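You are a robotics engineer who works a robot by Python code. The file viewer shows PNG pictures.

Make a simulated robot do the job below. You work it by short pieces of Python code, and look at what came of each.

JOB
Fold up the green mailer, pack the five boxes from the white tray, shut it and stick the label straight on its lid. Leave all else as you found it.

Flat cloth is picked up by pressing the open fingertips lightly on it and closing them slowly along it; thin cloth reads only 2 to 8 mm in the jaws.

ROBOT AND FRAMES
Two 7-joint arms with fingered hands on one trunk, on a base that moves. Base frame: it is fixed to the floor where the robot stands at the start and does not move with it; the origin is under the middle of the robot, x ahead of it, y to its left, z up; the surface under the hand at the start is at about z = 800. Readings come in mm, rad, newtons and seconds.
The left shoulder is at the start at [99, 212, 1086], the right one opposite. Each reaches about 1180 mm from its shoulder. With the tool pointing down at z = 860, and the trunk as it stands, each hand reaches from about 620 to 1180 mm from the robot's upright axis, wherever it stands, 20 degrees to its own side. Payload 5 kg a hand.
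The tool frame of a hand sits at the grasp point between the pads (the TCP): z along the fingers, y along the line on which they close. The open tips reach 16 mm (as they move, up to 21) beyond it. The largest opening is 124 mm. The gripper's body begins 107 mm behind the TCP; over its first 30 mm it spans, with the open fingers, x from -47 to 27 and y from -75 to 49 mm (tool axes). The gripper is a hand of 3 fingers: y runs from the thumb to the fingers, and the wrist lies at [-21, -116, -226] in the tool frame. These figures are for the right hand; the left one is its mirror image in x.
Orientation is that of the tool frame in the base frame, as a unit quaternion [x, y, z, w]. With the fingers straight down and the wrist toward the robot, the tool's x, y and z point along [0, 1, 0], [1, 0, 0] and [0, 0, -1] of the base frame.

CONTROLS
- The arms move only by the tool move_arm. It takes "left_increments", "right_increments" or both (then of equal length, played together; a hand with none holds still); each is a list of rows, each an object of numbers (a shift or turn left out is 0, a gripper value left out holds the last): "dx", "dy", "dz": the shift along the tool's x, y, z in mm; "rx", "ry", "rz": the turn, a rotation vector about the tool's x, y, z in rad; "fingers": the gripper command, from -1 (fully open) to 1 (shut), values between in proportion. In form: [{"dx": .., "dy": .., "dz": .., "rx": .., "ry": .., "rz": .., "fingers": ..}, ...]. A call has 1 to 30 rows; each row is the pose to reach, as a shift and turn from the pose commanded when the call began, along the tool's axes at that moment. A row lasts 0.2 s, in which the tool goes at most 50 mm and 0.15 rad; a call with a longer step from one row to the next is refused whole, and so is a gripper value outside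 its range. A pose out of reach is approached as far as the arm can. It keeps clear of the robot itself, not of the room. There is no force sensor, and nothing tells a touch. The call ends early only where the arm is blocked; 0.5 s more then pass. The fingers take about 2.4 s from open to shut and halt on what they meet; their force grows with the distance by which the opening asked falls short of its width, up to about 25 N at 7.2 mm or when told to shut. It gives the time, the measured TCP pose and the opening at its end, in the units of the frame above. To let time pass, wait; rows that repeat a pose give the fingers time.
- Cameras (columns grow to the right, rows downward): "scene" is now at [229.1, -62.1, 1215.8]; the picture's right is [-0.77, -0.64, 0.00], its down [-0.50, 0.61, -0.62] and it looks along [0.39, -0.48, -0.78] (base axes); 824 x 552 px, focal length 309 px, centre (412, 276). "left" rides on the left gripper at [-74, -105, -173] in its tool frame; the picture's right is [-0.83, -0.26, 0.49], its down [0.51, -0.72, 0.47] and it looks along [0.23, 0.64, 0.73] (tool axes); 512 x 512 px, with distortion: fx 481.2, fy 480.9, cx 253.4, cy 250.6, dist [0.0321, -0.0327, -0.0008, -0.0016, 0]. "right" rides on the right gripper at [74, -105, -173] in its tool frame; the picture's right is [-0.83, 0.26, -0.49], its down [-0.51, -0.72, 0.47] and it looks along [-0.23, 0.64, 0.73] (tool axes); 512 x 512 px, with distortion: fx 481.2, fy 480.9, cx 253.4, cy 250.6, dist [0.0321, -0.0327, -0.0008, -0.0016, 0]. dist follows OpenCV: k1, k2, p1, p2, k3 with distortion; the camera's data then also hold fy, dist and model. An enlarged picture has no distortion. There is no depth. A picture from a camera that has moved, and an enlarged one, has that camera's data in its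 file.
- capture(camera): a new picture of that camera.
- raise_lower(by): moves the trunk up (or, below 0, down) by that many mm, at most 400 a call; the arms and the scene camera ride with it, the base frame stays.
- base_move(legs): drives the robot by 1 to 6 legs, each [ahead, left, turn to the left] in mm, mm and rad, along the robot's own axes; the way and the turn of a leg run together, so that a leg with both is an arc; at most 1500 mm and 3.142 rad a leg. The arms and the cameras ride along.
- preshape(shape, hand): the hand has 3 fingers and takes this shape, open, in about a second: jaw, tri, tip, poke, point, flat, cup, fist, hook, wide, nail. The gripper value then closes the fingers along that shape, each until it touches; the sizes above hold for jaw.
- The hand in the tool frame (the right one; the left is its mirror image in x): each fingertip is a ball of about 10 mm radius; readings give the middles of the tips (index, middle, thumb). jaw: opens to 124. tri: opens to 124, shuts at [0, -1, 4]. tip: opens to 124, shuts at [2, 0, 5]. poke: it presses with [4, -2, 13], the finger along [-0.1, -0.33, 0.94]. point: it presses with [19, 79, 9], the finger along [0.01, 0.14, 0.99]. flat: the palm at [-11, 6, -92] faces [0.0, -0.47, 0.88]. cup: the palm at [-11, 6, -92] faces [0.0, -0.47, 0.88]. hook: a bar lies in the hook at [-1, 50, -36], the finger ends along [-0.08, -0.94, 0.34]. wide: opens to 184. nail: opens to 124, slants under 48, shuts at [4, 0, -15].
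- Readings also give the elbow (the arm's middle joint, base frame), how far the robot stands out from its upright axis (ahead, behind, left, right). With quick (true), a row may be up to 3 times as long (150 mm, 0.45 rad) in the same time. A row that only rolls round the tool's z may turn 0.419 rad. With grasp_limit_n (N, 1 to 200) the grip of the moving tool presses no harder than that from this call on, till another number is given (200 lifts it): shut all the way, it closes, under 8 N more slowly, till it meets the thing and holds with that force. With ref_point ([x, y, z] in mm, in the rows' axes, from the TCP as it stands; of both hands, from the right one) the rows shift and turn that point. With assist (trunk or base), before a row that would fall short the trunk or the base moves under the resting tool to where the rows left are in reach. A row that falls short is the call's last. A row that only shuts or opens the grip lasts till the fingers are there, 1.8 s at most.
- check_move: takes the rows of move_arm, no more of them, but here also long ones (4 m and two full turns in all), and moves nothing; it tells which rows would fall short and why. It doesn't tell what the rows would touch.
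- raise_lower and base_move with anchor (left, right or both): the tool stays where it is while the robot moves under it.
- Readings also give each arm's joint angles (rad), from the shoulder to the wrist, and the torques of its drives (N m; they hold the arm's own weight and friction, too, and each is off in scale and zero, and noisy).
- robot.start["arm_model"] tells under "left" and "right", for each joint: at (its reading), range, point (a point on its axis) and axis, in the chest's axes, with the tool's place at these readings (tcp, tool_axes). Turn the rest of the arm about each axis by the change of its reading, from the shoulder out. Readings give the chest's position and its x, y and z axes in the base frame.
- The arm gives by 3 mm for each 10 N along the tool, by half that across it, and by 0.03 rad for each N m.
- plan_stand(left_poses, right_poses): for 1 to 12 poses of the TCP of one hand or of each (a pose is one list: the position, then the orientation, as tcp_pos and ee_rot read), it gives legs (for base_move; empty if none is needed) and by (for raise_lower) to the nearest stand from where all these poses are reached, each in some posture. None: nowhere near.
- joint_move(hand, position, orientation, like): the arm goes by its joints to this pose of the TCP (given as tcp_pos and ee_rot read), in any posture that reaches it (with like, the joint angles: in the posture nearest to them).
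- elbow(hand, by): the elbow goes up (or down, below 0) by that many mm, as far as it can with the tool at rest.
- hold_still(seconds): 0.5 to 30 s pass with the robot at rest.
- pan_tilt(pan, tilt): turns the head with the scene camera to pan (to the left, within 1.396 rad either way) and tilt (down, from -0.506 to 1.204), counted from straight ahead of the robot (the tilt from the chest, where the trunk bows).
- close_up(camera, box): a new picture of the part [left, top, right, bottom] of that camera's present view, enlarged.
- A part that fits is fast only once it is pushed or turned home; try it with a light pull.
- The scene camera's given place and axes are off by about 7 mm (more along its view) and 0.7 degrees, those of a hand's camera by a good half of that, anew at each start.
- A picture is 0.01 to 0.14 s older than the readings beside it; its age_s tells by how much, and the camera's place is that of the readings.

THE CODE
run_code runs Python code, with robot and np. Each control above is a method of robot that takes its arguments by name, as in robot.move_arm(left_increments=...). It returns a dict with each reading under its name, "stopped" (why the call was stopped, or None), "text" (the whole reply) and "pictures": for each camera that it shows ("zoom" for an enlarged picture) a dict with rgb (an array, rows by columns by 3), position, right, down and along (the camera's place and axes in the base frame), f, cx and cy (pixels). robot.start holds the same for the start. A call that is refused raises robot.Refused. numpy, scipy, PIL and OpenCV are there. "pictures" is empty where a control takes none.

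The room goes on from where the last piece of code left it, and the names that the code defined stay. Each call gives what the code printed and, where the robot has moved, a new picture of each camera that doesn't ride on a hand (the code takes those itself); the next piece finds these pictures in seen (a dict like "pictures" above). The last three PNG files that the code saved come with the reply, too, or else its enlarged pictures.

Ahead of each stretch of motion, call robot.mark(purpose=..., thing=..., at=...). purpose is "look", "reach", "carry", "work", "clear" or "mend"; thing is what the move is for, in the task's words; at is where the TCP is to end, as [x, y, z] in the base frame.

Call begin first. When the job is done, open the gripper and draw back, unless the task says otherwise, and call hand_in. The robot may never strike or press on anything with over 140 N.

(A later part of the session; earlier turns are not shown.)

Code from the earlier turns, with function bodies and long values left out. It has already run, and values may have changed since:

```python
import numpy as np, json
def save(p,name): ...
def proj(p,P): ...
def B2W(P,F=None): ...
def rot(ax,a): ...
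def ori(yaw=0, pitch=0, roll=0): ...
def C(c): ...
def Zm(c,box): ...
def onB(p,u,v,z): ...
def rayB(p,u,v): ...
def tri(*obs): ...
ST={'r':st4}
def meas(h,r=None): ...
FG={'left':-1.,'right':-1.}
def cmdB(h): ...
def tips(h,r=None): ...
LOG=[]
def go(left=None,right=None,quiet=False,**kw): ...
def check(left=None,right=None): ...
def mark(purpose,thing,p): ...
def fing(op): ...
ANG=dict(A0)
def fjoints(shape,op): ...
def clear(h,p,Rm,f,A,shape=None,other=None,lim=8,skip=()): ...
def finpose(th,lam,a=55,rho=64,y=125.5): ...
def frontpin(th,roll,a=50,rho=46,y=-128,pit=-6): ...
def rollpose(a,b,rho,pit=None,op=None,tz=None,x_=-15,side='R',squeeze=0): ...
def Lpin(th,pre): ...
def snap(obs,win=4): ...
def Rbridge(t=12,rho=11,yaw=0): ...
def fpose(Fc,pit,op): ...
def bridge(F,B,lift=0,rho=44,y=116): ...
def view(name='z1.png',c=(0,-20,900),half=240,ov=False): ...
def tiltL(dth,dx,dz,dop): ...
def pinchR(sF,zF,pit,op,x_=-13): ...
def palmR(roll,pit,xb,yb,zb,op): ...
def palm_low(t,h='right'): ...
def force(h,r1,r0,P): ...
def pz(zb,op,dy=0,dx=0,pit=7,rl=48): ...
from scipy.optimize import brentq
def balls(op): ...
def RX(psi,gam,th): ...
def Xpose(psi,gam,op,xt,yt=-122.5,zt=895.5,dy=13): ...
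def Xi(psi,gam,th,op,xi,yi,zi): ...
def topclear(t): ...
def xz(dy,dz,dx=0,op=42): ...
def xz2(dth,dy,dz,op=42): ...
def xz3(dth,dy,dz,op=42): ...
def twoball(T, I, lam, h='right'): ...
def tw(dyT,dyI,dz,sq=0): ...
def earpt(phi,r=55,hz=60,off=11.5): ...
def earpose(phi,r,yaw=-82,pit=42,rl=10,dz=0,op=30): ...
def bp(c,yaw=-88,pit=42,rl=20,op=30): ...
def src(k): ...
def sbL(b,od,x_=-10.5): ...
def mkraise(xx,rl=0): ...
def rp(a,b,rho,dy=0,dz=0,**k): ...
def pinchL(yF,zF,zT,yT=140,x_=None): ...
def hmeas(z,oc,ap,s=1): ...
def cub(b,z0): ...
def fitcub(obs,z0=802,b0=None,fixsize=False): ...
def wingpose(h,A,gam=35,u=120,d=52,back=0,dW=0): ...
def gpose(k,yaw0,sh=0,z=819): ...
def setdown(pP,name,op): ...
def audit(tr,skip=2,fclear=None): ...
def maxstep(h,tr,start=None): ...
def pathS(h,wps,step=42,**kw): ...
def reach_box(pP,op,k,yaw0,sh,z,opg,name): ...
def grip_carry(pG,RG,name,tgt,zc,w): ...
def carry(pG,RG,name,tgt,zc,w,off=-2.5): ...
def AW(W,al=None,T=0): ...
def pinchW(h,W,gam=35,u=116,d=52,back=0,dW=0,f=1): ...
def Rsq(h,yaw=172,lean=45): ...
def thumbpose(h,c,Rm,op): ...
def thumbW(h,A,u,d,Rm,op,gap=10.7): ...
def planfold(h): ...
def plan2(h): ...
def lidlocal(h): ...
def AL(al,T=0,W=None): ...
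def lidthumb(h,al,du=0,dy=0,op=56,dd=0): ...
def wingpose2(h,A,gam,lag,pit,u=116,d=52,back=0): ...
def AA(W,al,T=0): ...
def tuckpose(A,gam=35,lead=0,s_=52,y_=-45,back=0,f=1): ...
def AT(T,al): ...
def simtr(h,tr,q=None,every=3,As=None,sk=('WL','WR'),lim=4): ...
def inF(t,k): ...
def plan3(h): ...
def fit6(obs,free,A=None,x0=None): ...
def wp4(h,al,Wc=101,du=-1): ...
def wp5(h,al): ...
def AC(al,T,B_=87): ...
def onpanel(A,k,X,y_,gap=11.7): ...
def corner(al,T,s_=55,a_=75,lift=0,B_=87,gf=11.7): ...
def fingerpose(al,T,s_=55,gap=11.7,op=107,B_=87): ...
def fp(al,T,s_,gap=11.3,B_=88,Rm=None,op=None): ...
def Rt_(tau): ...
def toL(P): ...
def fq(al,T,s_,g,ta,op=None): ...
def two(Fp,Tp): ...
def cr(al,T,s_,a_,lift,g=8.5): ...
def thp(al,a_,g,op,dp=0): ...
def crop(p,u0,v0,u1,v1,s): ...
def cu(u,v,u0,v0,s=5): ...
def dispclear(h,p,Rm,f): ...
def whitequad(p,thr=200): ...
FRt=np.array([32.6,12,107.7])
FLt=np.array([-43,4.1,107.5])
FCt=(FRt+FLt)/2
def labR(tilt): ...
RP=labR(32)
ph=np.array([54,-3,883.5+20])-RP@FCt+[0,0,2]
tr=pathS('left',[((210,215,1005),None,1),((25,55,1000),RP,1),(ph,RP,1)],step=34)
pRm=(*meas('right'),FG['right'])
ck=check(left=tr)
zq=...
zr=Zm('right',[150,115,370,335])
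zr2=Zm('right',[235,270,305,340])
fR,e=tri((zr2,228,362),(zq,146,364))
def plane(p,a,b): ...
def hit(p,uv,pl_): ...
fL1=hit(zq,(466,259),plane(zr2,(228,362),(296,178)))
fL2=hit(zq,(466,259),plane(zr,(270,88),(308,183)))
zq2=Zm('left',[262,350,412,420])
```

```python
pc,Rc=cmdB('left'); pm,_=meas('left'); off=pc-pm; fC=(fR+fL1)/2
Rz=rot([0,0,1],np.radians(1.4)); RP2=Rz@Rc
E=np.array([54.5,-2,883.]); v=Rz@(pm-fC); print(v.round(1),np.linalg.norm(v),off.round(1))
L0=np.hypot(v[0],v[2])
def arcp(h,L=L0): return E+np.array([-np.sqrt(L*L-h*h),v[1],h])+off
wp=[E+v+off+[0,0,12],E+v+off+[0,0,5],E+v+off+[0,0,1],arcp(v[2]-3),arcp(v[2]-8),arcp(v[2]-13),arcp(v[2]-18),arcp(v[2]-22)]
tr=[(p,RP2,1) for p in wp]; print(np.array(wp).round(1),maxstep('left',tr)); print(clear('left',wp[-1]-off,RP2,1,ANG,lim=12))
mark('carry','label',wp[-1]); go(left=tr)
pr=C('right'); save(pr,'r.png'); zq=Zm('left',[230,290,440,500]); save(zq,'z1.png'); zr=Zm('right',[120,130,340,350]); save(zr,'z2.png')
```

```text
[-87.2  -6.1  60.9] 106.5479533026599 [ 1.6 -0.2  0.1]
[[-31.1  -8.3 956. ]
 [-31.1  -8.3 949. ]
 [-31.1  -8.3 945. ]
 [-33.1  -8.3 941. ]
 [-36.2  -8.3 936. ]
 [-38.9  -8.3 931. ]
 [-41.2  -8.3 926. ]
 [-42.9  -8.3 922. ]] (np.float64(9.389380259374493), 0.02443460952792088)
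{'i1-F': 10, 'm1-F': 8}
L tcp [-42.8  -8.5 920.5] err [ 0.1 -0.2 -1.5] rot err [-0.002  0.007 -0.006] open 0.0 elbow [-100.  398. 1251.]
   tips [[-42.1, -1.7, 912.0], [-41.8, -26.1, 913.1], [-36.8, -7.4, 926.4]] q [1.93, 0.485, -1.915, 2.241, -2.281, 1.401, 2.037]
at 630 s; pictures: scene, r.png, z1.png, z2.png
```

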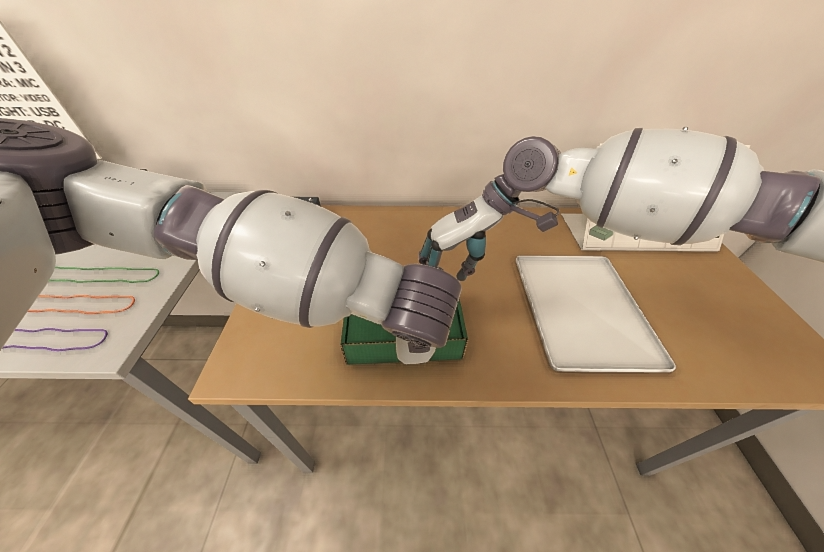

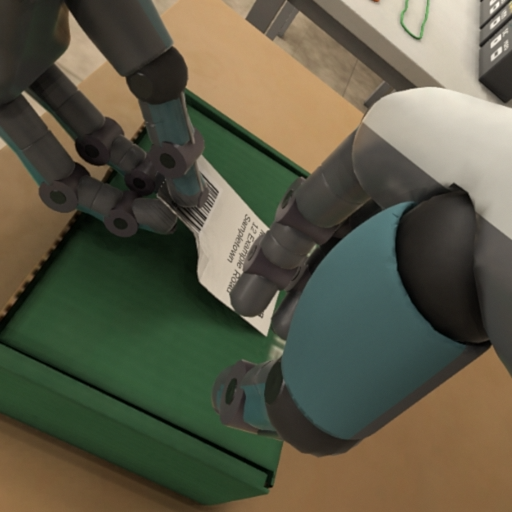

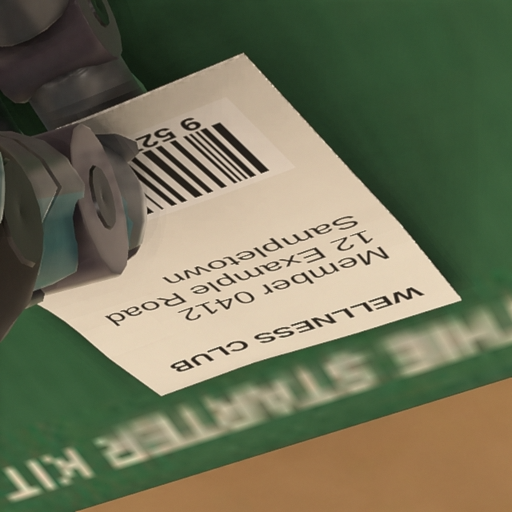

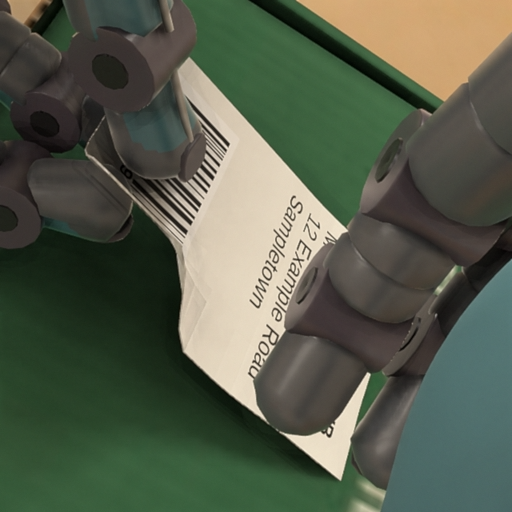

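```python
print('farR',tri((zr,341,480),(zq,161,395)),onB(zq,161,395,883).round(1),onB(zr,341,480,883).round(1))
print('farL',onB(zq,461,300,883).round(1), hit(zq,(461,300),plane(zr,(341,480),(369,376))).round(1))
print('mid edge',[onB(zq,u,v,883).round(1) for u,v in [(230,371),(300,346),(380,323)]])
print('back edge',[onB(zq,u,v,884).round(1) for u,v in [(78,511),(511,377)]])
print('nearL',tri((zr,189,58),(zq,245,53)))
print('S',tri((zr,296,199),(zq,347,222)),'n',tri((zr,254,305),(zq,165,278)),'d',tri((zr,252,374),(zq,108,319)),'1',tri((zr,315,216),(zq,368,237)))
print('kinkR',tri((zr,183,351),(zq,105,355)))
```

```text
farR (array([ 58.4, -40.3, 883.7]), [0.9, 0.9]) [ 60.3 -40.6 883. ] [ 57.8 -40.5 883. ]
farL [ 61.7  34.9 883. ] [ 52.1  36.6 892. ]
mid edge [array([ 60. , -21.9, 883. ]), array([ 59.5,  -3.5, 883. ]), array([ 60.6,  16. , 883. ])]
back edge [array([ 88.9, -80.3, 884. ]), array([ 88.6,  36.2, 884. ])]
nearL (array([-41.5,  31.5, 918.7]), [2.7, 2.7])
S (array([ 10.5,  26.3, 902.3]), [1.0, 1.0]) n (array([ 11.4, -14.3, 898.8]), [0.8, 0.8]) d (array([ 19.1, -32.6, 895.8]), [1.0, 1.0]) 1 (array([ 18.8,  27.6, 899.1]), [1.0, 1.0])
kinkR (array([  6.4, -35.3, 905. ]), [11.9, 11.9])
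at 630 s; pictures: none, as the robot has not moved
```

```python
RQ=ori(80,0,0); opQ=34; b=balls(opQ); print((b@RQ.T).round(1))
def lidz(x): return 881.0+(x-3.3)*np.tan(np.radians(2.0))
RQ=rot([0,1,0],np.radians(-2))@RQ; bq=b@RQ.T; print(bq.round(1))
def pq(x,y,gap,bq=None):
    bq=balls(opQ)@RQ.T if bq is None else bq
    return np.array([x,y,np.mean([lidz(x+t[0])+10.2-t[2] for t in bq])+gap])
tr=pathS('right',[((30,-45,950),None,fing(29)),(pq(34,-5,28),RQ,fing(opQ)),(pq(34,-2.5,15),RQ,fing(opQ))],step=25)
tr=[(t[0],t[1],fing(opQ)) for t in tr]
tr+=[(pq(34,-2.5,g),RQ,fing(opQ)) for g in (10,5,1,-2.5,-5,-6.5)]
pL,RLc=cmdB('left'); n=len(tr); trl=[(pL+np.array([1.5,0,0])*np.clip((i-(n-7))/4,0,1),RLc,1) for i in range(n)]
print(n,maxstep('right',tr),tr[-1][0].round(1)); oL=(*meas('left'),1)
print([clear('right',*t,ANG,other=oL,lim=15,skip=[(n_,'lid') for n_ in('i2','m2','t2','i1','m1','t1')]) for t in tr[::2]])
ck=check(right=tr)
if 'every row is in reach' in ck['text']:
    r0=ST['r']; mark('work','label',tr[-1][0]); go(left=trl,right=tr)
    print(force('right',ST['r'],r0,tr[-1][0]))
    pr=C('right'); save(pr,'r.png'); zq=Zm('left',[230,290,440,500]); save(zq,'z1.png'); zr=Zm('right',[120,170,360,410]); save(zr,'z2.png')
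```

```text
[[ -3.5  28.2  -4.7]
 [ 20.5  24.2  -5. ]
 [ -4.8 -27.3  -3.6]]
[[ -3.3  28.2  -4.8]
 [ 20.7  24.2  -4.3]
 [ -4.7 -27.3  -3.8]]
12 (np.float64(28.037919940797362), 0.09542516539613019) [ 34.   -2.5 890.2]
[{}, {}, {}, {}, {}, {}]
check 12 every row is in reach
right fingertips at the last pose, as now bent (base frame): [[500.0, -325.0, 887.0], [522.0, -335.0, 889.0], [487.0, -369.0, 889.0]]
L tcp [-40.8  -6.4 921.2] err [ 0.6  1.9 -0.8] rot err [-0.001  0.007 -0.003] open 0.0 elbow [-106.  397. 1253.]
   tips [[-40.1, 0.4, 912.7], [-39.3, -23.0, 914.2], [-34.2, -6.2, 926.7]] q [1.92, 0.485, -1.922, 2.232, -2.285, 1.393, 2.033]
R tcp [ 33.6  -1.3 899.6] err [-0.4  1.2  9.4] rot err [-0.    -0.003  0.   ] open 34.7 elbow [-203. -486. 1216.]
   tips [[29.2, 25.8, 894.4], [54.6, 22.6, 896.0], [28.4, -28.8, 896.4]] q [1.805, 0.681, -1.707, 1.806, -1.529, 0.744, 2.712]
(array([  1.8,   1.3, -15.1]), array([-1.7, -0.6,  0.9, -1.4,  0.2,  0.1,  0. ]))
at 633 s; pictures: scene, r.png, z1.png, z2.png
```

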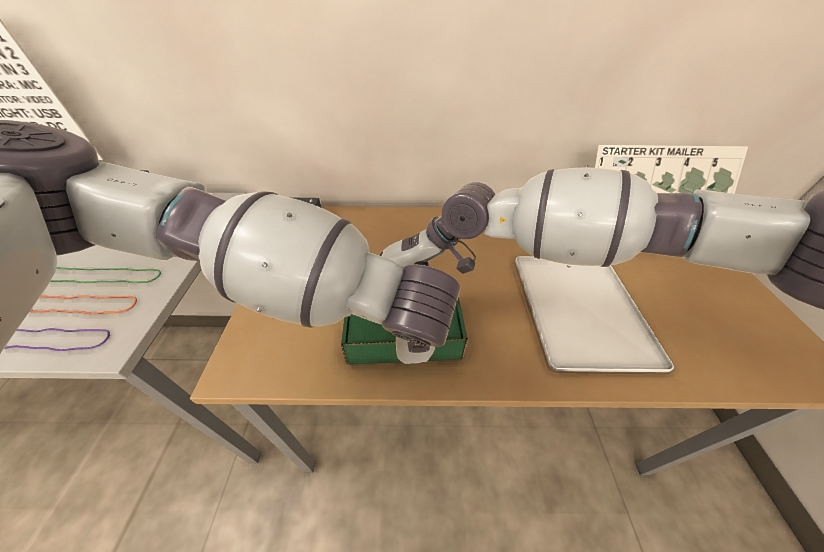

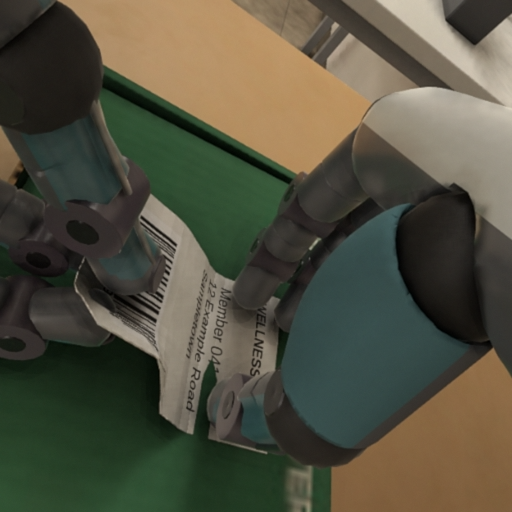

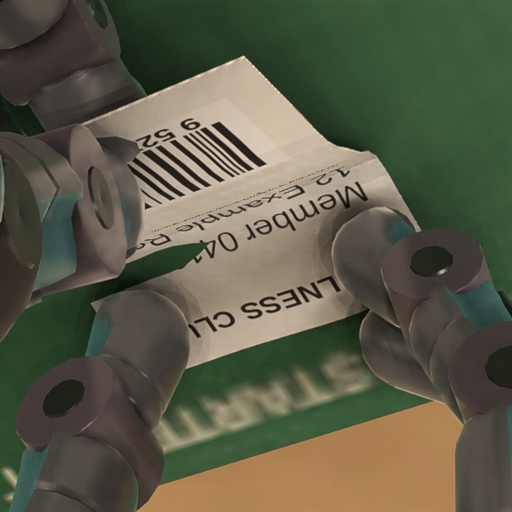

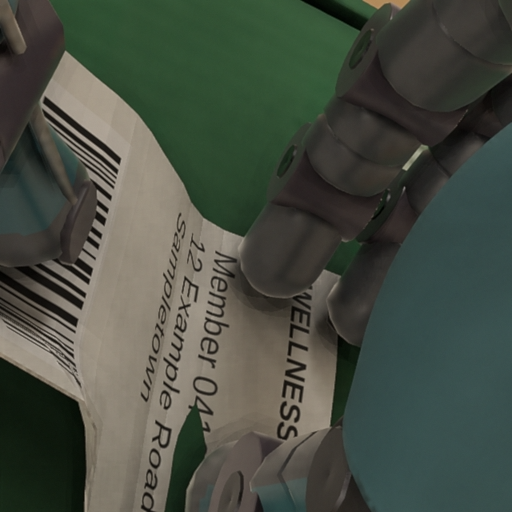

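```python
print('far edge L',[onB(zq,u,v,883).round(1) for u,v in [(190,368),(280,339),(365,312)]],'back',[onB(zq,u,v,884).round(1) for u,v in [(160,485),(445,401)]])
print('far edge R',[onB(zr,u,v,883).round(1) for u,v in [(338,345),(331,425)]],[onB(pr,u,v,883).round(1) for u,v in [(266,453),(209,438)]])
print('wedge',[onB(zq,u,v,882).round(1) for u,v in [(207,243),(90,303),(128,262)]],[onB(pr,u,v,882).round(1) for u,v in [(211,362),(193,434)]])
z=Zm('right',[150,330,290,470]); save(z,'z1.png'); z=Zm('left',[250,360,350,460]); save(z,'z2.png')
```

```text
far edge L [array([ 54.9, -30. , 883. ]), array([ 55.3,  -6.7, 883. ]), array([ 55.8,  14.3, 883. ])] back [array([ 88.4, -55.9, 884. ]), array([ 89.5,  19.7, 884. ])]
far edge R [array([ 54.4,  16.5, 883. ]), array([ 54.4,  -3.3, 883. ])] [array([ 53.7, -41.5, 883. ]), array([ 26. , -41.9, 883. ])]
wedge [array([ 22.1,  -8.8, 882. ]), array([ 26.8, -41.6, 882. ]), array([ 19.4, -27.4, 882. ])] [array([ 21.4, -10.3, 882. ]), array([ 19.2, -41.9, 882. ])]
at 633 s; pictures: z1.png, z2.png
```

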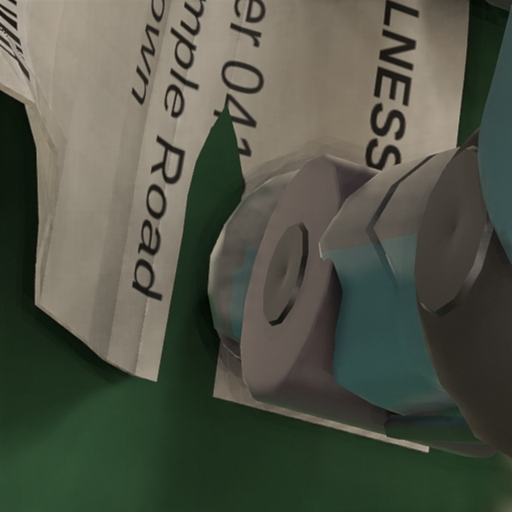

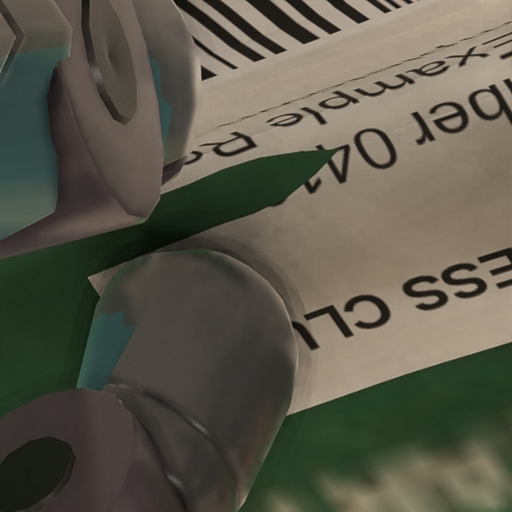

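```python
pL,RLc=cmdB('left'); f12=fing(12)
tr=[(pL,RLc,f12)]+[(pL+np.array(d),RLc,f12) for d in [(-4,0,1),(-12,0,2.5),(-23,0,4),(-35,0,5),(-46,1,7),(-54,2,10)]]
print([clear('left',t[0]+[0,0,-1.5],t[1],t[2],ANG,lim=8) for t in tr]); simtr('left',tr,every=6,lim=2,sk=())
ck=check(left=tr)
if 'every row is in reach' in ck['text']:
    mark('clear','label',tr[-1][0]); go(left=tr)
    pr=C('right'); save(pr,'r.png'); zq=Zm('left',[230,280,460,510]); save(zq,'z1.png')
```

```text
[{'i1-F': 6, 'm1-F': 3, 'm1-lid': 8, 'm1-T': 8}, {'i1-F': 7, 'm1-F': 4}, {'i1-F': 8, 'm1-F': 7}, {}, {}, {}, {}]
l 0 [ 1.92  0.48 -1.92  2.23 -2.29  1.4   2.04] 0.0 {}
l 6 [ 1.91  0.46 -1.92  2.35 -2.31  1.49  2.15] 0.0 {}
check 7 every row is in reach
left fingertips at the last pose, as now bent (base frame): [[375.0, -310.0, 924.0], [369.0, -333.0, 925.0], [379.0, -318.0, 938.0]]
L tcp [-95.5  -7.1 932.7] err [-0.1 -0.8  0.7] rot err [-0.001  0.008 -0.007] open 11.2 elbow [ -98.  388. 1253.]
   tips [[-98.7, -0.1, 915.7], [-97.2, -23.4, 918.6], [-84.1, -5.4, 946.0]] q [1.927, 0.459, -1.92, 2.347, -2.293, 1.482, 2.142]
at 636 s; pictures: scene, r.png, z1.png
```

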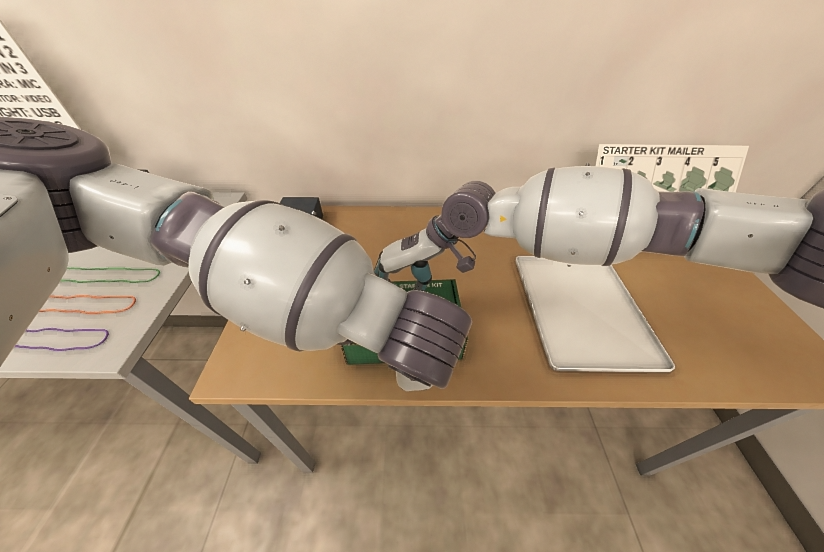

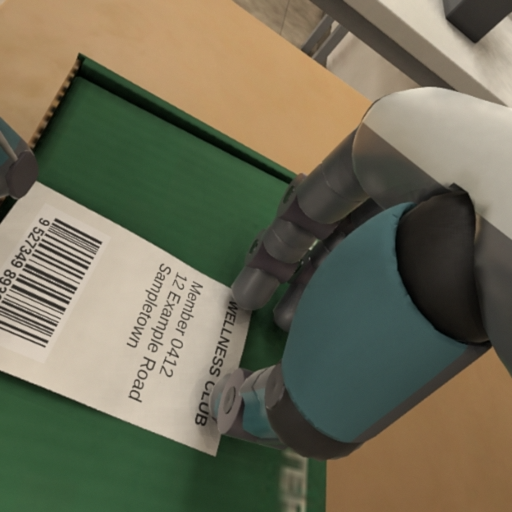

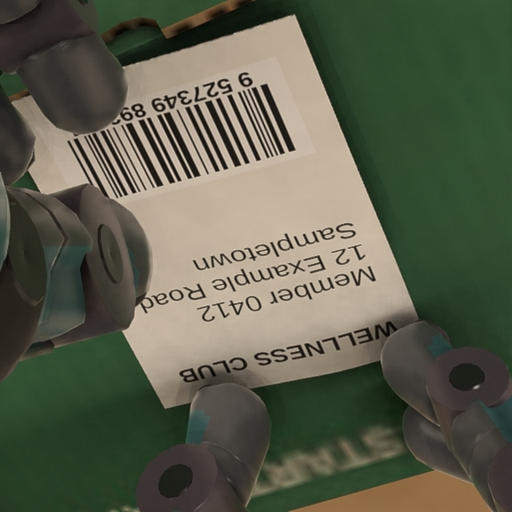

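```python
zr=Zm('right',[0,140,330,470]); save(zr,'z2.png')
print('farR',tri((pr,216.5,455),(zq,165,408)))
print('nearL',tri((pr,37,181),(zq,295,15)))
print('far edge',[onB(pr,u,v,882.3).round(1) for u,v in [(251,315),(238,370),(216.5,455)]],[onB(zq,u,v,882.3).round(1) for u,v in [(165,408),(260,388),(380,362)]])
print('right edge R',[onB(pr,u,v,881).round(1) for u,v in [(216.5,455),(100,410),(0,371)]])
print('left edge L',[onB(zq,u,v,881).round(1) for u,v in [(295,15),(360,175),(418,320)]])
print('box: back edge R',[onB(pr,u,v,884).round(1) for u,v in [(327,470),(326,510)]],'FL corner',onB(pr,80,55,883).round(1),'back L',[onB(zq,u,v,884).round(1) for u,v in [(290,511),(430,472)]])
print(tips('right').round(1),tips('left').round(1)); print(force('right',ST['r'],r0,cmdB('right')[0]))
print('9',tri((pr,43,222),(zq,246,79)),'S',tri((pr,162,268),(zq,349,231)),'n',tri((pr,132,344),(zq,198,266)))
pl=C('left'); save(pl,'l.png')
```

```text
farR (array([ 29.9, -46.3, 883.5]), [0.0, 0.0])
nearL (array([-75.1,  41.4, 885.7]), [0.2, 0.2])
far edge [array([ 37.8,  21.5, 882.3]), array([ 34.9,  -8.2, 882.3]), array([ 30.5, -45.9, 882.3])] [array([ 31.2, -46.9, 882.3]), array([ 35.1, -19. , 882.3]), array([ 39.5,  14.7, 882.3])]
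right edge R [array([ 31.2, -45.6, 881. ]), array([-20. , -40.8, 881. ]), array([-57.5, -37. , 881. ])]
left edge L [array([-72.3,  40.6, 881. ]), array([-22.4,  35.3, 881. ]), array([ 30.4,  29.5, 881. ])]
box: back edge R [array([ 86.2, -40.3, 884. ]), array([ 86.1, -56.5, 884. ])] FL corner [-84.7 130.7 883. ] back L [array([ 85.6, -33.1, 884. ]), array([ 85.7,  10.6, 884. ])]
[[ 28.2  25.9 893.4]
 [ 53.6  22.6 894.9]
 [ 28.9 -26.5 895. ]] [[-9.870e+01 -1.000e-01  9.157e+02]
 [-9.720e+01 -2.340e+01  9.186e+02]
 [-8.410e+01 -5.400e+00  9.460e+02]]
(array([  3.5,   1.1, -14.6]), array([-1.6, -0.1,  0.7, -1.6,  0.2,  0. ,  0.1]))
9 (array([-65.4,  23.9, 886.2]), [0.6, 0.6]) S (array([-11.8,  26.2, 885.2]), [1.0, 1.0]) n (array([-15.7, -13.1, 883.9]), [0.3, 0.3])
at 636 s; pictures: z2.png, l.png
```

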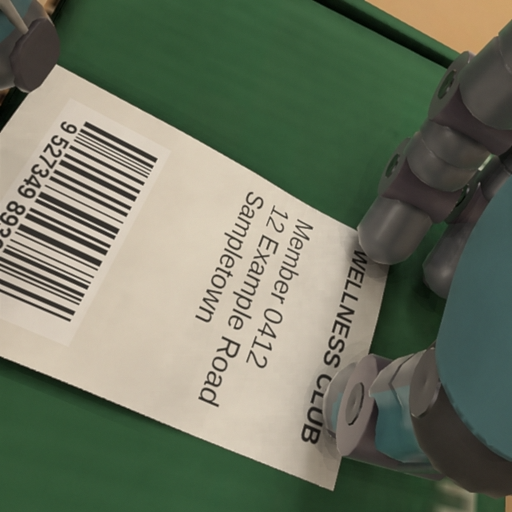

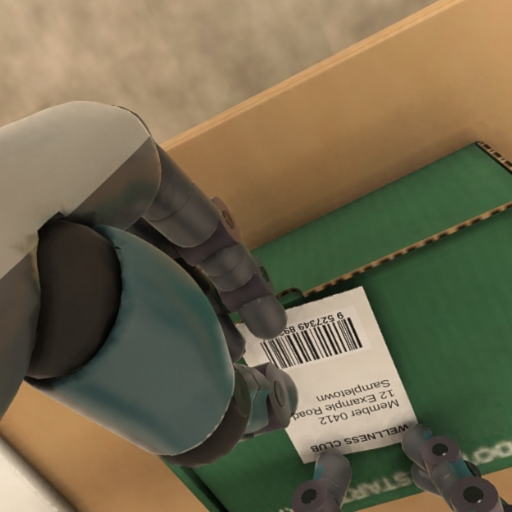

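```python
for r_ in LOG[-6:]: print(r_['time_s'],r_['left_opening'],r_['left_fingertips'],r_['right_fingertips'])
z=Zm('right',[170,290,310,470]); save(z,'z1.png')
z=Zm('right',[0,300,230,480]); save(z,'z2.png')
z=Zm('left',[255,255,395,395]); save(z,'z3.png')
```

```text
621.3 0.0 [[-7.3, 6.5, 4.2], [15.0, 6.7, 3.6], [-0.7, -8.2, 2.9]] [[7.8, 21.8, 4.3], [-16.2, 22.6, 4.1], [-0.5, -22.8, 3.1]]
624.7 0.0 [[-9.1, 5.9, 3.6], [15.0, 7.7, 3.7], [-0.3, -8.9, 2.5]] [[7.8, 21.8, 4.3], [-16.2, 22.6, 4.1], [-0.5, -22.8, 3.1]]
628.4 0.0 [[-7.5, 6.4, 4.7], [16.8, 8.1, 4.1], [-0.1, -8.1, 2.5]] [[7.8, 21.8, 4.3], [-16.2, 22.6, 4.1], [-0.5, -22.8, 3.1]]
630.3 0.0 [[-7.5, 6.4, 4.7], [16.8, 8.1, 4.1], [-0.1, -8.1, 2.5]] [[7.8, 21.8, 4.3], [-16.2, 22.6, 4.1], [-0.5, -22.8, 3.1]]
633.0 0.0 [[-7.5, 6.4, 4.7], [16.0, 7.4, 4.3], [0.8, -7.9, 3.3]] [[9.3, 25.9, 5.0], [-16.3, 27.2, 4.4], [0.5, -28.0, 3.0]]
636.3 11.2 [[-8.7, 15.6, 5.2], [14.8, 15.0, 4.9], [0.3, -17.2, 3.9]] [[9.3, 25.9, 5.0], [-16.3, 27.2, 4.4], [-0.7, -25.5, 3.5]]
at 636 s; pictures: z1.png, z2.png, z3.png
```

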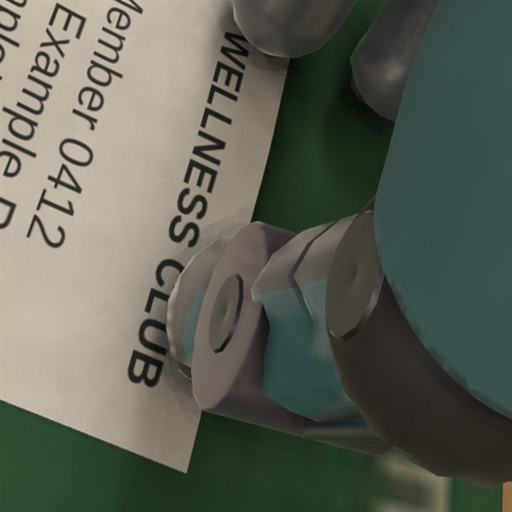

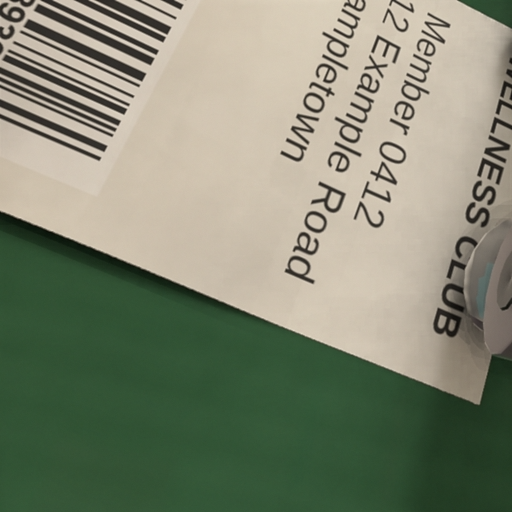

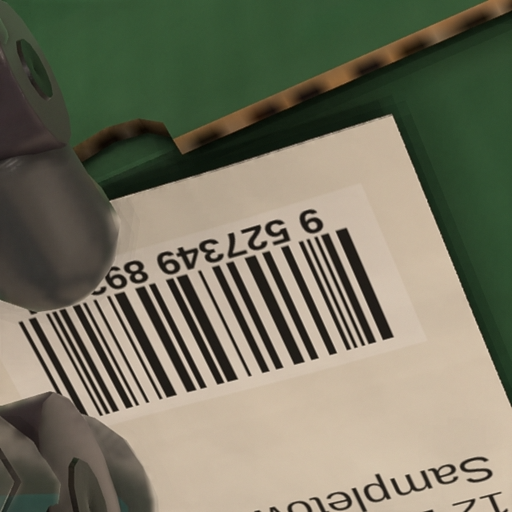

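```python
print({k:np.round(v).tolist() for k,v in fjoints('jaw',124).items()})
for r_ in LOG[::-1]:
    if r_['right_shape']=='jaw' and r_['right_opening']>120: print(r_['right_fingertips']); break
BO=np.array([[9,71,4],[-16,72,5],[0,-72,2.]])
def padpose(x,y,gap,yaw=90,pitch=12,B_=None):
    B_=BO if B_ is None else B_
    def mis(rl):
        Rm=ori(yaw,pitch,rl); d=Rm@(B_[1]-B_[0]); return d[2]-d[0]*np.tan(np.radians(2))
    Rm=ori(yaw,pitch,brentq(mis,-15,15)); return np.array([x,y,lidz(x)+10.3+gap])-Rm@(B_[0]+B_[1])/2,Rm,-1
for k in [(10,-15,0,90),(34,-11,0,96)]:
    t=padpose(*k); print(t[0].round(1),(t[0]+BO@t[1].T).round(1).tolist(),clear('right',*t,ANG,other=(*meas('left'),f12),lim=15))
p0,R0=cmdB('right'); tH=padpose(10,-16,7,87)
wps=[(p0+[0,0,14],R0,FG['right']),(p0+[-4,-12,30],R0,fing(52)),(np.array([14,-62,922.]),ori(86,3,-2),fing(100)),(tH[0]+[0,0,14],tH[1],-1),tH]
tr=[(p0+[0,0,5],R0,FG['right']),(p0+[0,0,11],R0,FG['right'])]+pathS('right',wps[1:],step=16,start=(p0+[0,0,11],R0,FG['right']))
print(len(tr),maxstep('right',tr))
for t in tr: print(round((1-t[2])*62),(t[0]+balls((1-t[2])*62)@t[1].T).round(0).tolist(),clear('right',*t,ANG,other=(*meas('left'),f12),lim=8))
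```

```text
{'i': [[9.0, 42.0, -97.0], [9.0, 56.0, -52.0], [9.0, 65.0, -21.0], [9.0, 71.0, 4.0]], 'm': [[-16.0, 43.0, -99.0], [-16.0, 66.0, -52.0], [-16.0, 70.0, -20.0], [-16.0, 72.0, 5.0]], 't': [[0.0, -40.0, -100.0], [0.0, -50.0, -62.0], [0.0, -64.0, -25.0], [0.0, -72.0, 2.0]]}
[  6.2 -85.8 880.8] [[-2.5, -15.4, 891.1], [22.5, -14.6, 892.0], [6.3, -155.8, 863.9]] {'i2-lid': 0, 'm2-lid': 0, 't1-SR': 14, 't2-SR': 14, 't1-sR': 14, 't2-sR': 14}
[ 37.6 -81.8 881.7] [[21.6, -12.7, 891.9], [46.4, -9.3, 892.8], [45.1, -151.4, 864.7]] {'i2-lid': 0, 'm2-lid': 0, 't1-BR': 15, 't2-BR': 13, 't1-SR': 11, 't2-SR': 10, 't1-sR': 11, 't2-sR': 10}
13 (np.float64(15.75752377250656), 0.06890893454984787)
34 [[31.0, 26.0, 890.0], [55.0, 22.0, 891.0], [29.0, -30.0, 891.0]] {'i2-lid': -2, 'm2-lid': -2, 't2-lid': 0}
34 [[31.0, 26.0, 896.0], [55.0, 22.0, 897.0], [29.0, -30.0, 897.0]] {'i2-lid': 4, 'm2-lid': 4, 't2-lid': 6}
39 [[30.0, 25.0, 904.0], [54.0, 21.0, 904.0], [28.0, -35.0, 905.0]] {}
49 [[29.0, 23.0, 915.0], [53.0, 19.0, 915.0], [25.0, -47.0, 916.0]] {}
60 [[26.0, 20.0, 916.0], [50.0, 16.0, 917.0], [22.0, -61.0, 917.0]] {}
70 [[23.0, 15.0, 917.0], [47.0, 12.0, 918.0], [19.0, -76.0, 917.0]] {}
80 [[19.0, 10.0, 918.0], [43.0, 7.0, 919.0], [16.0, -92.0, 916.0]] {}
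91 [[15.0, 4.0, 919.0], [39.0, 2.0, 920.0], [13.0, -108.0, 916.0]] {}
101 [[10.0, -2.0, 920.0], [34.0, -3.0, 921.0], [10.0, -124.0, 915.0]] {}
111 [[4.0, -10.0, 919.0], [28.0, -11.0, 920.0], [4.0, -141.0, 904.0]] {}
121 [[-1.0, -15.0, 913.0], [23.0, -16.0, 915.0], [-1.0, -155.0, 888.0]] {}
124 [[-2.0, -14.0, 904.0], [23.0, -16.0, 905.0], [-1.0, -157.0, 875.0]] {}
124 [[-2.0, -14.0, 898.0], [23.0, -16.0, 899.0], [-1.0, -157.0, 869.0]] {'i2-lid': 7, 'm2-lid': 7}
at 636 s; pictures: none, as the robot has not moved
```

```python
ck=check(right=tr)
if 'every row is in reach' in ck['text']:
    mark('mend','label',tr[-1][0]); go(right=tr)
    print(ST['r']['right_fingertips'])
    pr=C('right'); save(pr,'r.png'); zq=Zm('left',[230,280,460,510]); save(zq,'z1.png')
```

```text
check 13 every row is in reach
right fingertips at the last pose, as now bent (base frame): [[444.0, -392.0, 889.0], [468.0, -400.0, 892.0], [436.0, -443.0, 880.0]]
R tcp [  2.8 -85.3 890.8] err [0.3 1.2 3. ] rot err [-0.005 -0.002 -0.003] open 117.0 elbow [-291. -565. 1184.]
   tips [[-2.2, -14.2, 900.6], [23.5, -16.3, 900.9], [-1.4, -156.5, 874.6]] q [1.648, 0.916, -1.58, 1.862, -1.208, 0.696, 2.178]
[[9.2, 71.2, 4.2], [-16.5, 70.6, 5.5], [0.4, -73.1, 1.3]]
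at 642 s; pictures: scene, r.png, z1.png
```

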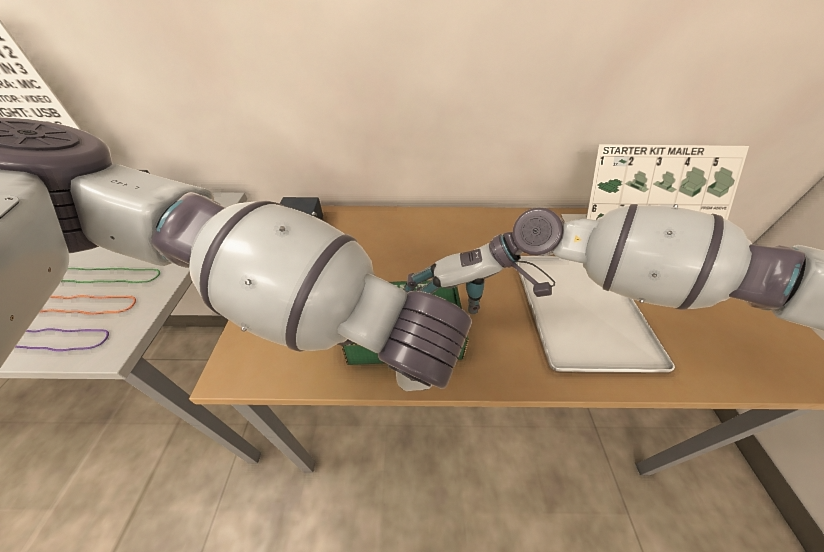

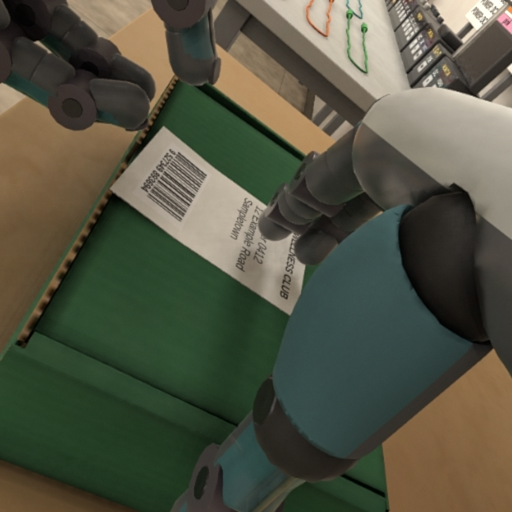

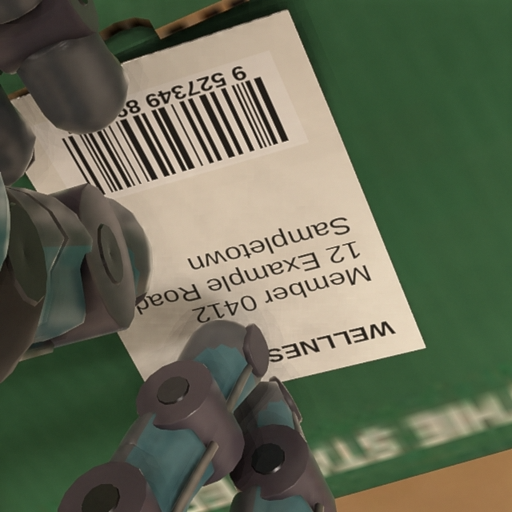

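```python
zr=Zm('right',[95,105,320,330]); save(zr,'z1.png'); pl=C('left'); save(pl,'l.png')
zr2=Zm('right',[95,165,145,215]); save(zr2,'z2.png')
```

```text
at 645 s; pictures: z1.png, l.png, z2.png
```

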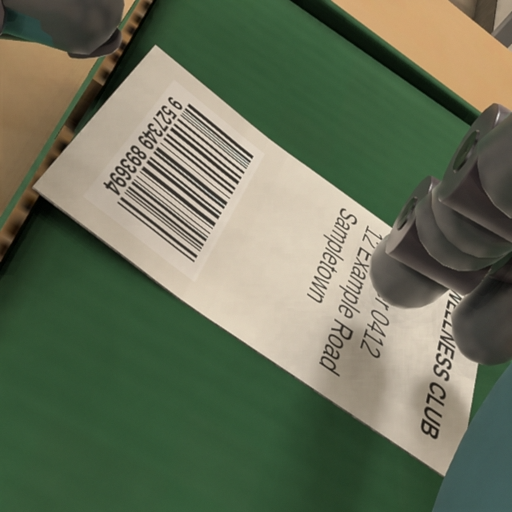

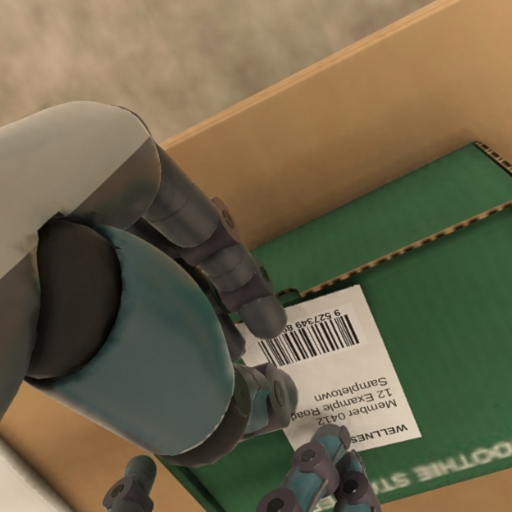

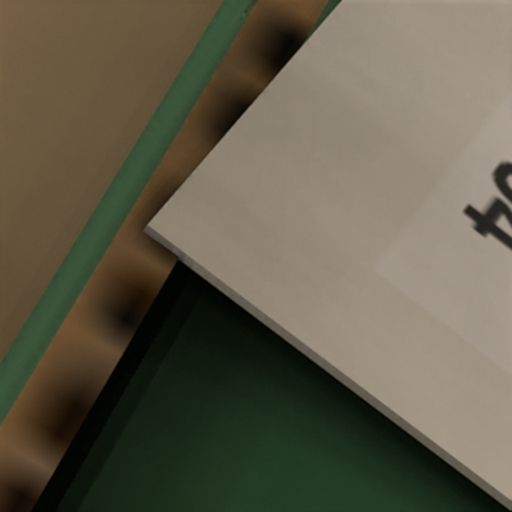

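```python
print('nearL',tri((zr,156,45),(zq,287,9)))
print('nearR',onB(zr,33,187,883).round(1),'farR',onB(zr,445,476,882.5).round(1),'farL',onB(zq,426,347,882.5).round(1))
print('far edge',[onB(zq,u,v,882.5).round(1) for u,v in [(426,347),(285,380)]],[onB(zr,u,v,882.5).round(1) for u,v in [(478,368),(468,425)]])
print('front wall top R',[onB(pr,u,v,881).round(1) for u,v in [(24,338),(105,200),(170,90)]],'back L',[onB(zq,u,v,884).round(1) for u,v in [(336,497),(511,453)]])
print('right wall inner top',[onB(pr,u,v,883).round(1) for u,v in [(33,332),(236,426)]])
```

```text
nearL (array([-75.3,  40.9, 882.8]), [0.1, 0.1])
nearR [-83.6 -35.4 883. ] farR [ 26.8 -46.5 882.5] farL [ 39.6  29.1 882.5]
far edge [array([ 39.6,  29.1, 882.5]), array([ 35.3, -10.1, 882.5])] [array([ 35.7,  -2.9, 882.5]), array([ 33. , -25.8, 882.5])]
front wall top R [array([ -83.2, -122.3,  881. ]), array([-83.1, -41.4, 881. ]), array([-82.3,  87. , 881. ])] back L [array([ 85.5, -16.9, 884. ]), array([ 87.6,  35.1, 884. ])]
right wall inner top [array([ -81.7, -120.1,  883. ]), array([   1.9, -119.6,  883. ])]
at 645 s; pictures: none, as the robot has not moved
```

```python
p0,R0=cmdB('right'); M0=tips('right')[:2].mean(0); r0=ST['r']
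def slide(fr,dz,dM=np.array([23.4,4.5,0]),dyaw=6.0):
    Rz=rot([0,0,1],np.radians(dyaw*fr)); d=dM*fr; return (M0+Rz@(p0-M0)+d+[0,0,dz+d[0]*0.035],Rz@R0,-1)
tr=[slide(0,-4),slide(0,-7.5),slide(0,-9.5),slide(0,-10.3),slide(0.08,-10),slide(0.2,-9.7),slide(0.33,-9.5)]
mark('mend','label',tr[-1][0]); go(right=tr)
print(ST['r']['right_fingertips'],force('right',ST['r'],r0,tr[-1][0])[0])
zr=Zm('right',[85,105,320,340]); save(zr,'z1.png'); zq=Zm('left',[230,280,460,510]); save(zq,'z2.png')
```

```text
R tcp [ 12.7 -84.7 882.2] err [0.  0.5 3.6] rot err [ 0.002 -0.002 -0.005] open 117.0 elbow [-283. -560. 1173.]
   tips [[5.4, -13.9, 892.4], [31.1, -13.9, 893.3], [10.8, -155.9, 865.6]] q [1.623, 0.89, -1.559, 1.806, -1.162, 0.73, 2.094]
[[9.2, 71.2, 4.2], [-16.5, 72.0, 5.3], [0.4, -73.1, 1.3]] [ 0.2 -1.5 -1.1]
at 649 s; pictures: scene, z1.png, z2.png
```

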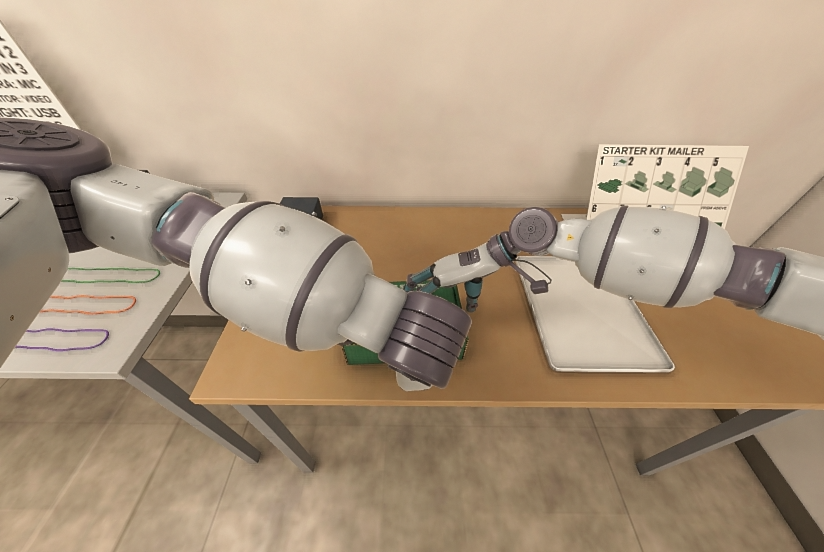

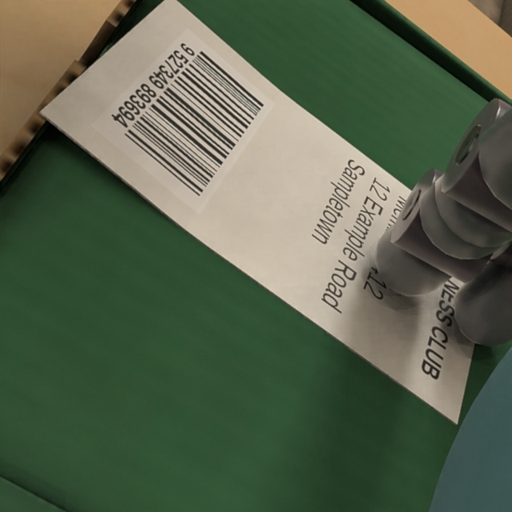

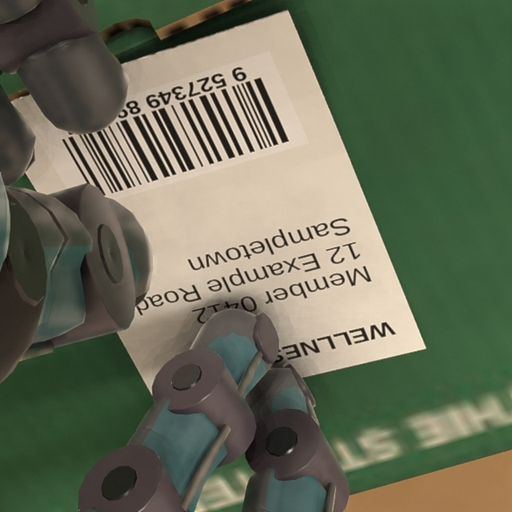

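```python
p0,R0=cmdB('right'); M0=tips('right')[:2].mean(0); r1=ST['r']
p0=p0+[-6,0,-0.2]; M0=M0+[-6,0,-0.2]
tr=[slide(0,0),slide(0,-1.8),slide(0,-3.0),slide(0.08,-3.0),slide(0.2,-3.0),slide(0.33,-3.0)]
mark('mend','label',tr[-1][0]); go(right=tr)
print(ST['r']['right_fingertips'],force('right',ST['r'],r0,tr[-1][0])[0])
zr=Zm('right',[85,105,320,340]); save(zr,'z1.png'); zq=Zm('left',[230,280,460,510]); save(zq,'z2.png')
```

```text
R tcp [ 16.2 -84.4 880.9] err [-0.7 -0.4  5.2] rot err [ 0.015 -0.008 -0.001] open 116.4 elbow [-281. -555. 1166.]
   tips [[6.1, -14.0, 892.0], [30.0, -13.9, 894.6], [17.1, -155.3, 863.3]] q [1.606, 0.876, -1.536, 1.777, -1.124, 0.763, 2.026]
[[9.2, 71.2, 4.2], [-14.8, 71.5, 3.4], [0.4, -73.1, 1.3]] [ 0.9 -1.1 -4.4]
at 653 s; pictures: scene, z1.png, z2.png
```

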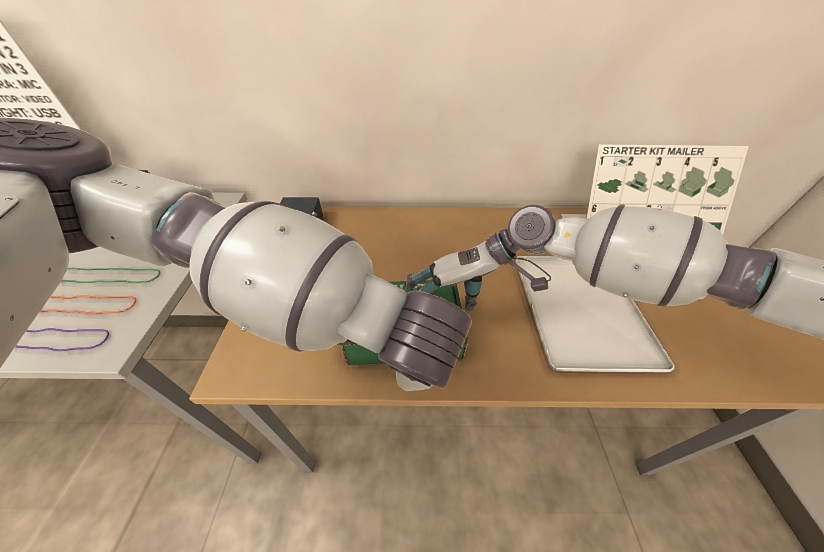

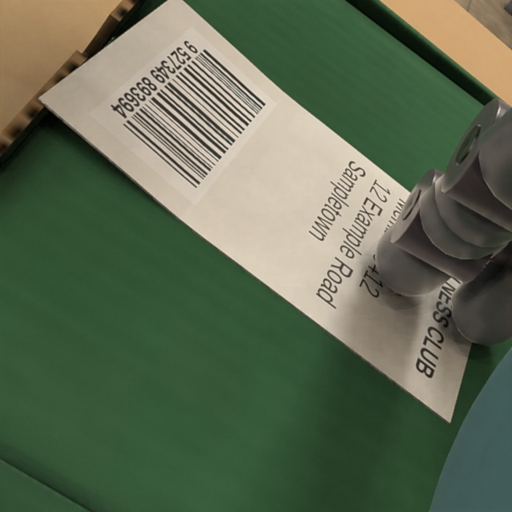

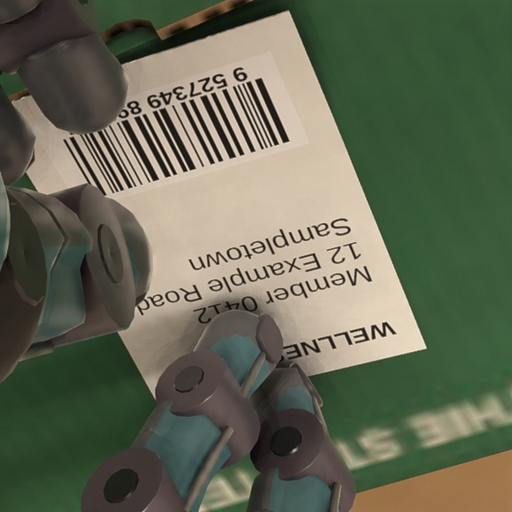

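```python
z=Zm('left',[305,410,385,490]); save(z,'z1.png')
z=Zm('right',[245,195,335,285]); save(z,'z2.png')
pr=C('right'); print(proj(pr,B2W(tips('left'))).round(0))
z=Zm('right',[40,0,220,180]); save(z,'z3.png')
```

```text
[[136.  54.]
 [123.  67.]
 [193.  24.]]
at 657 s; pictures: z1.png, z2.png, z3.png
```

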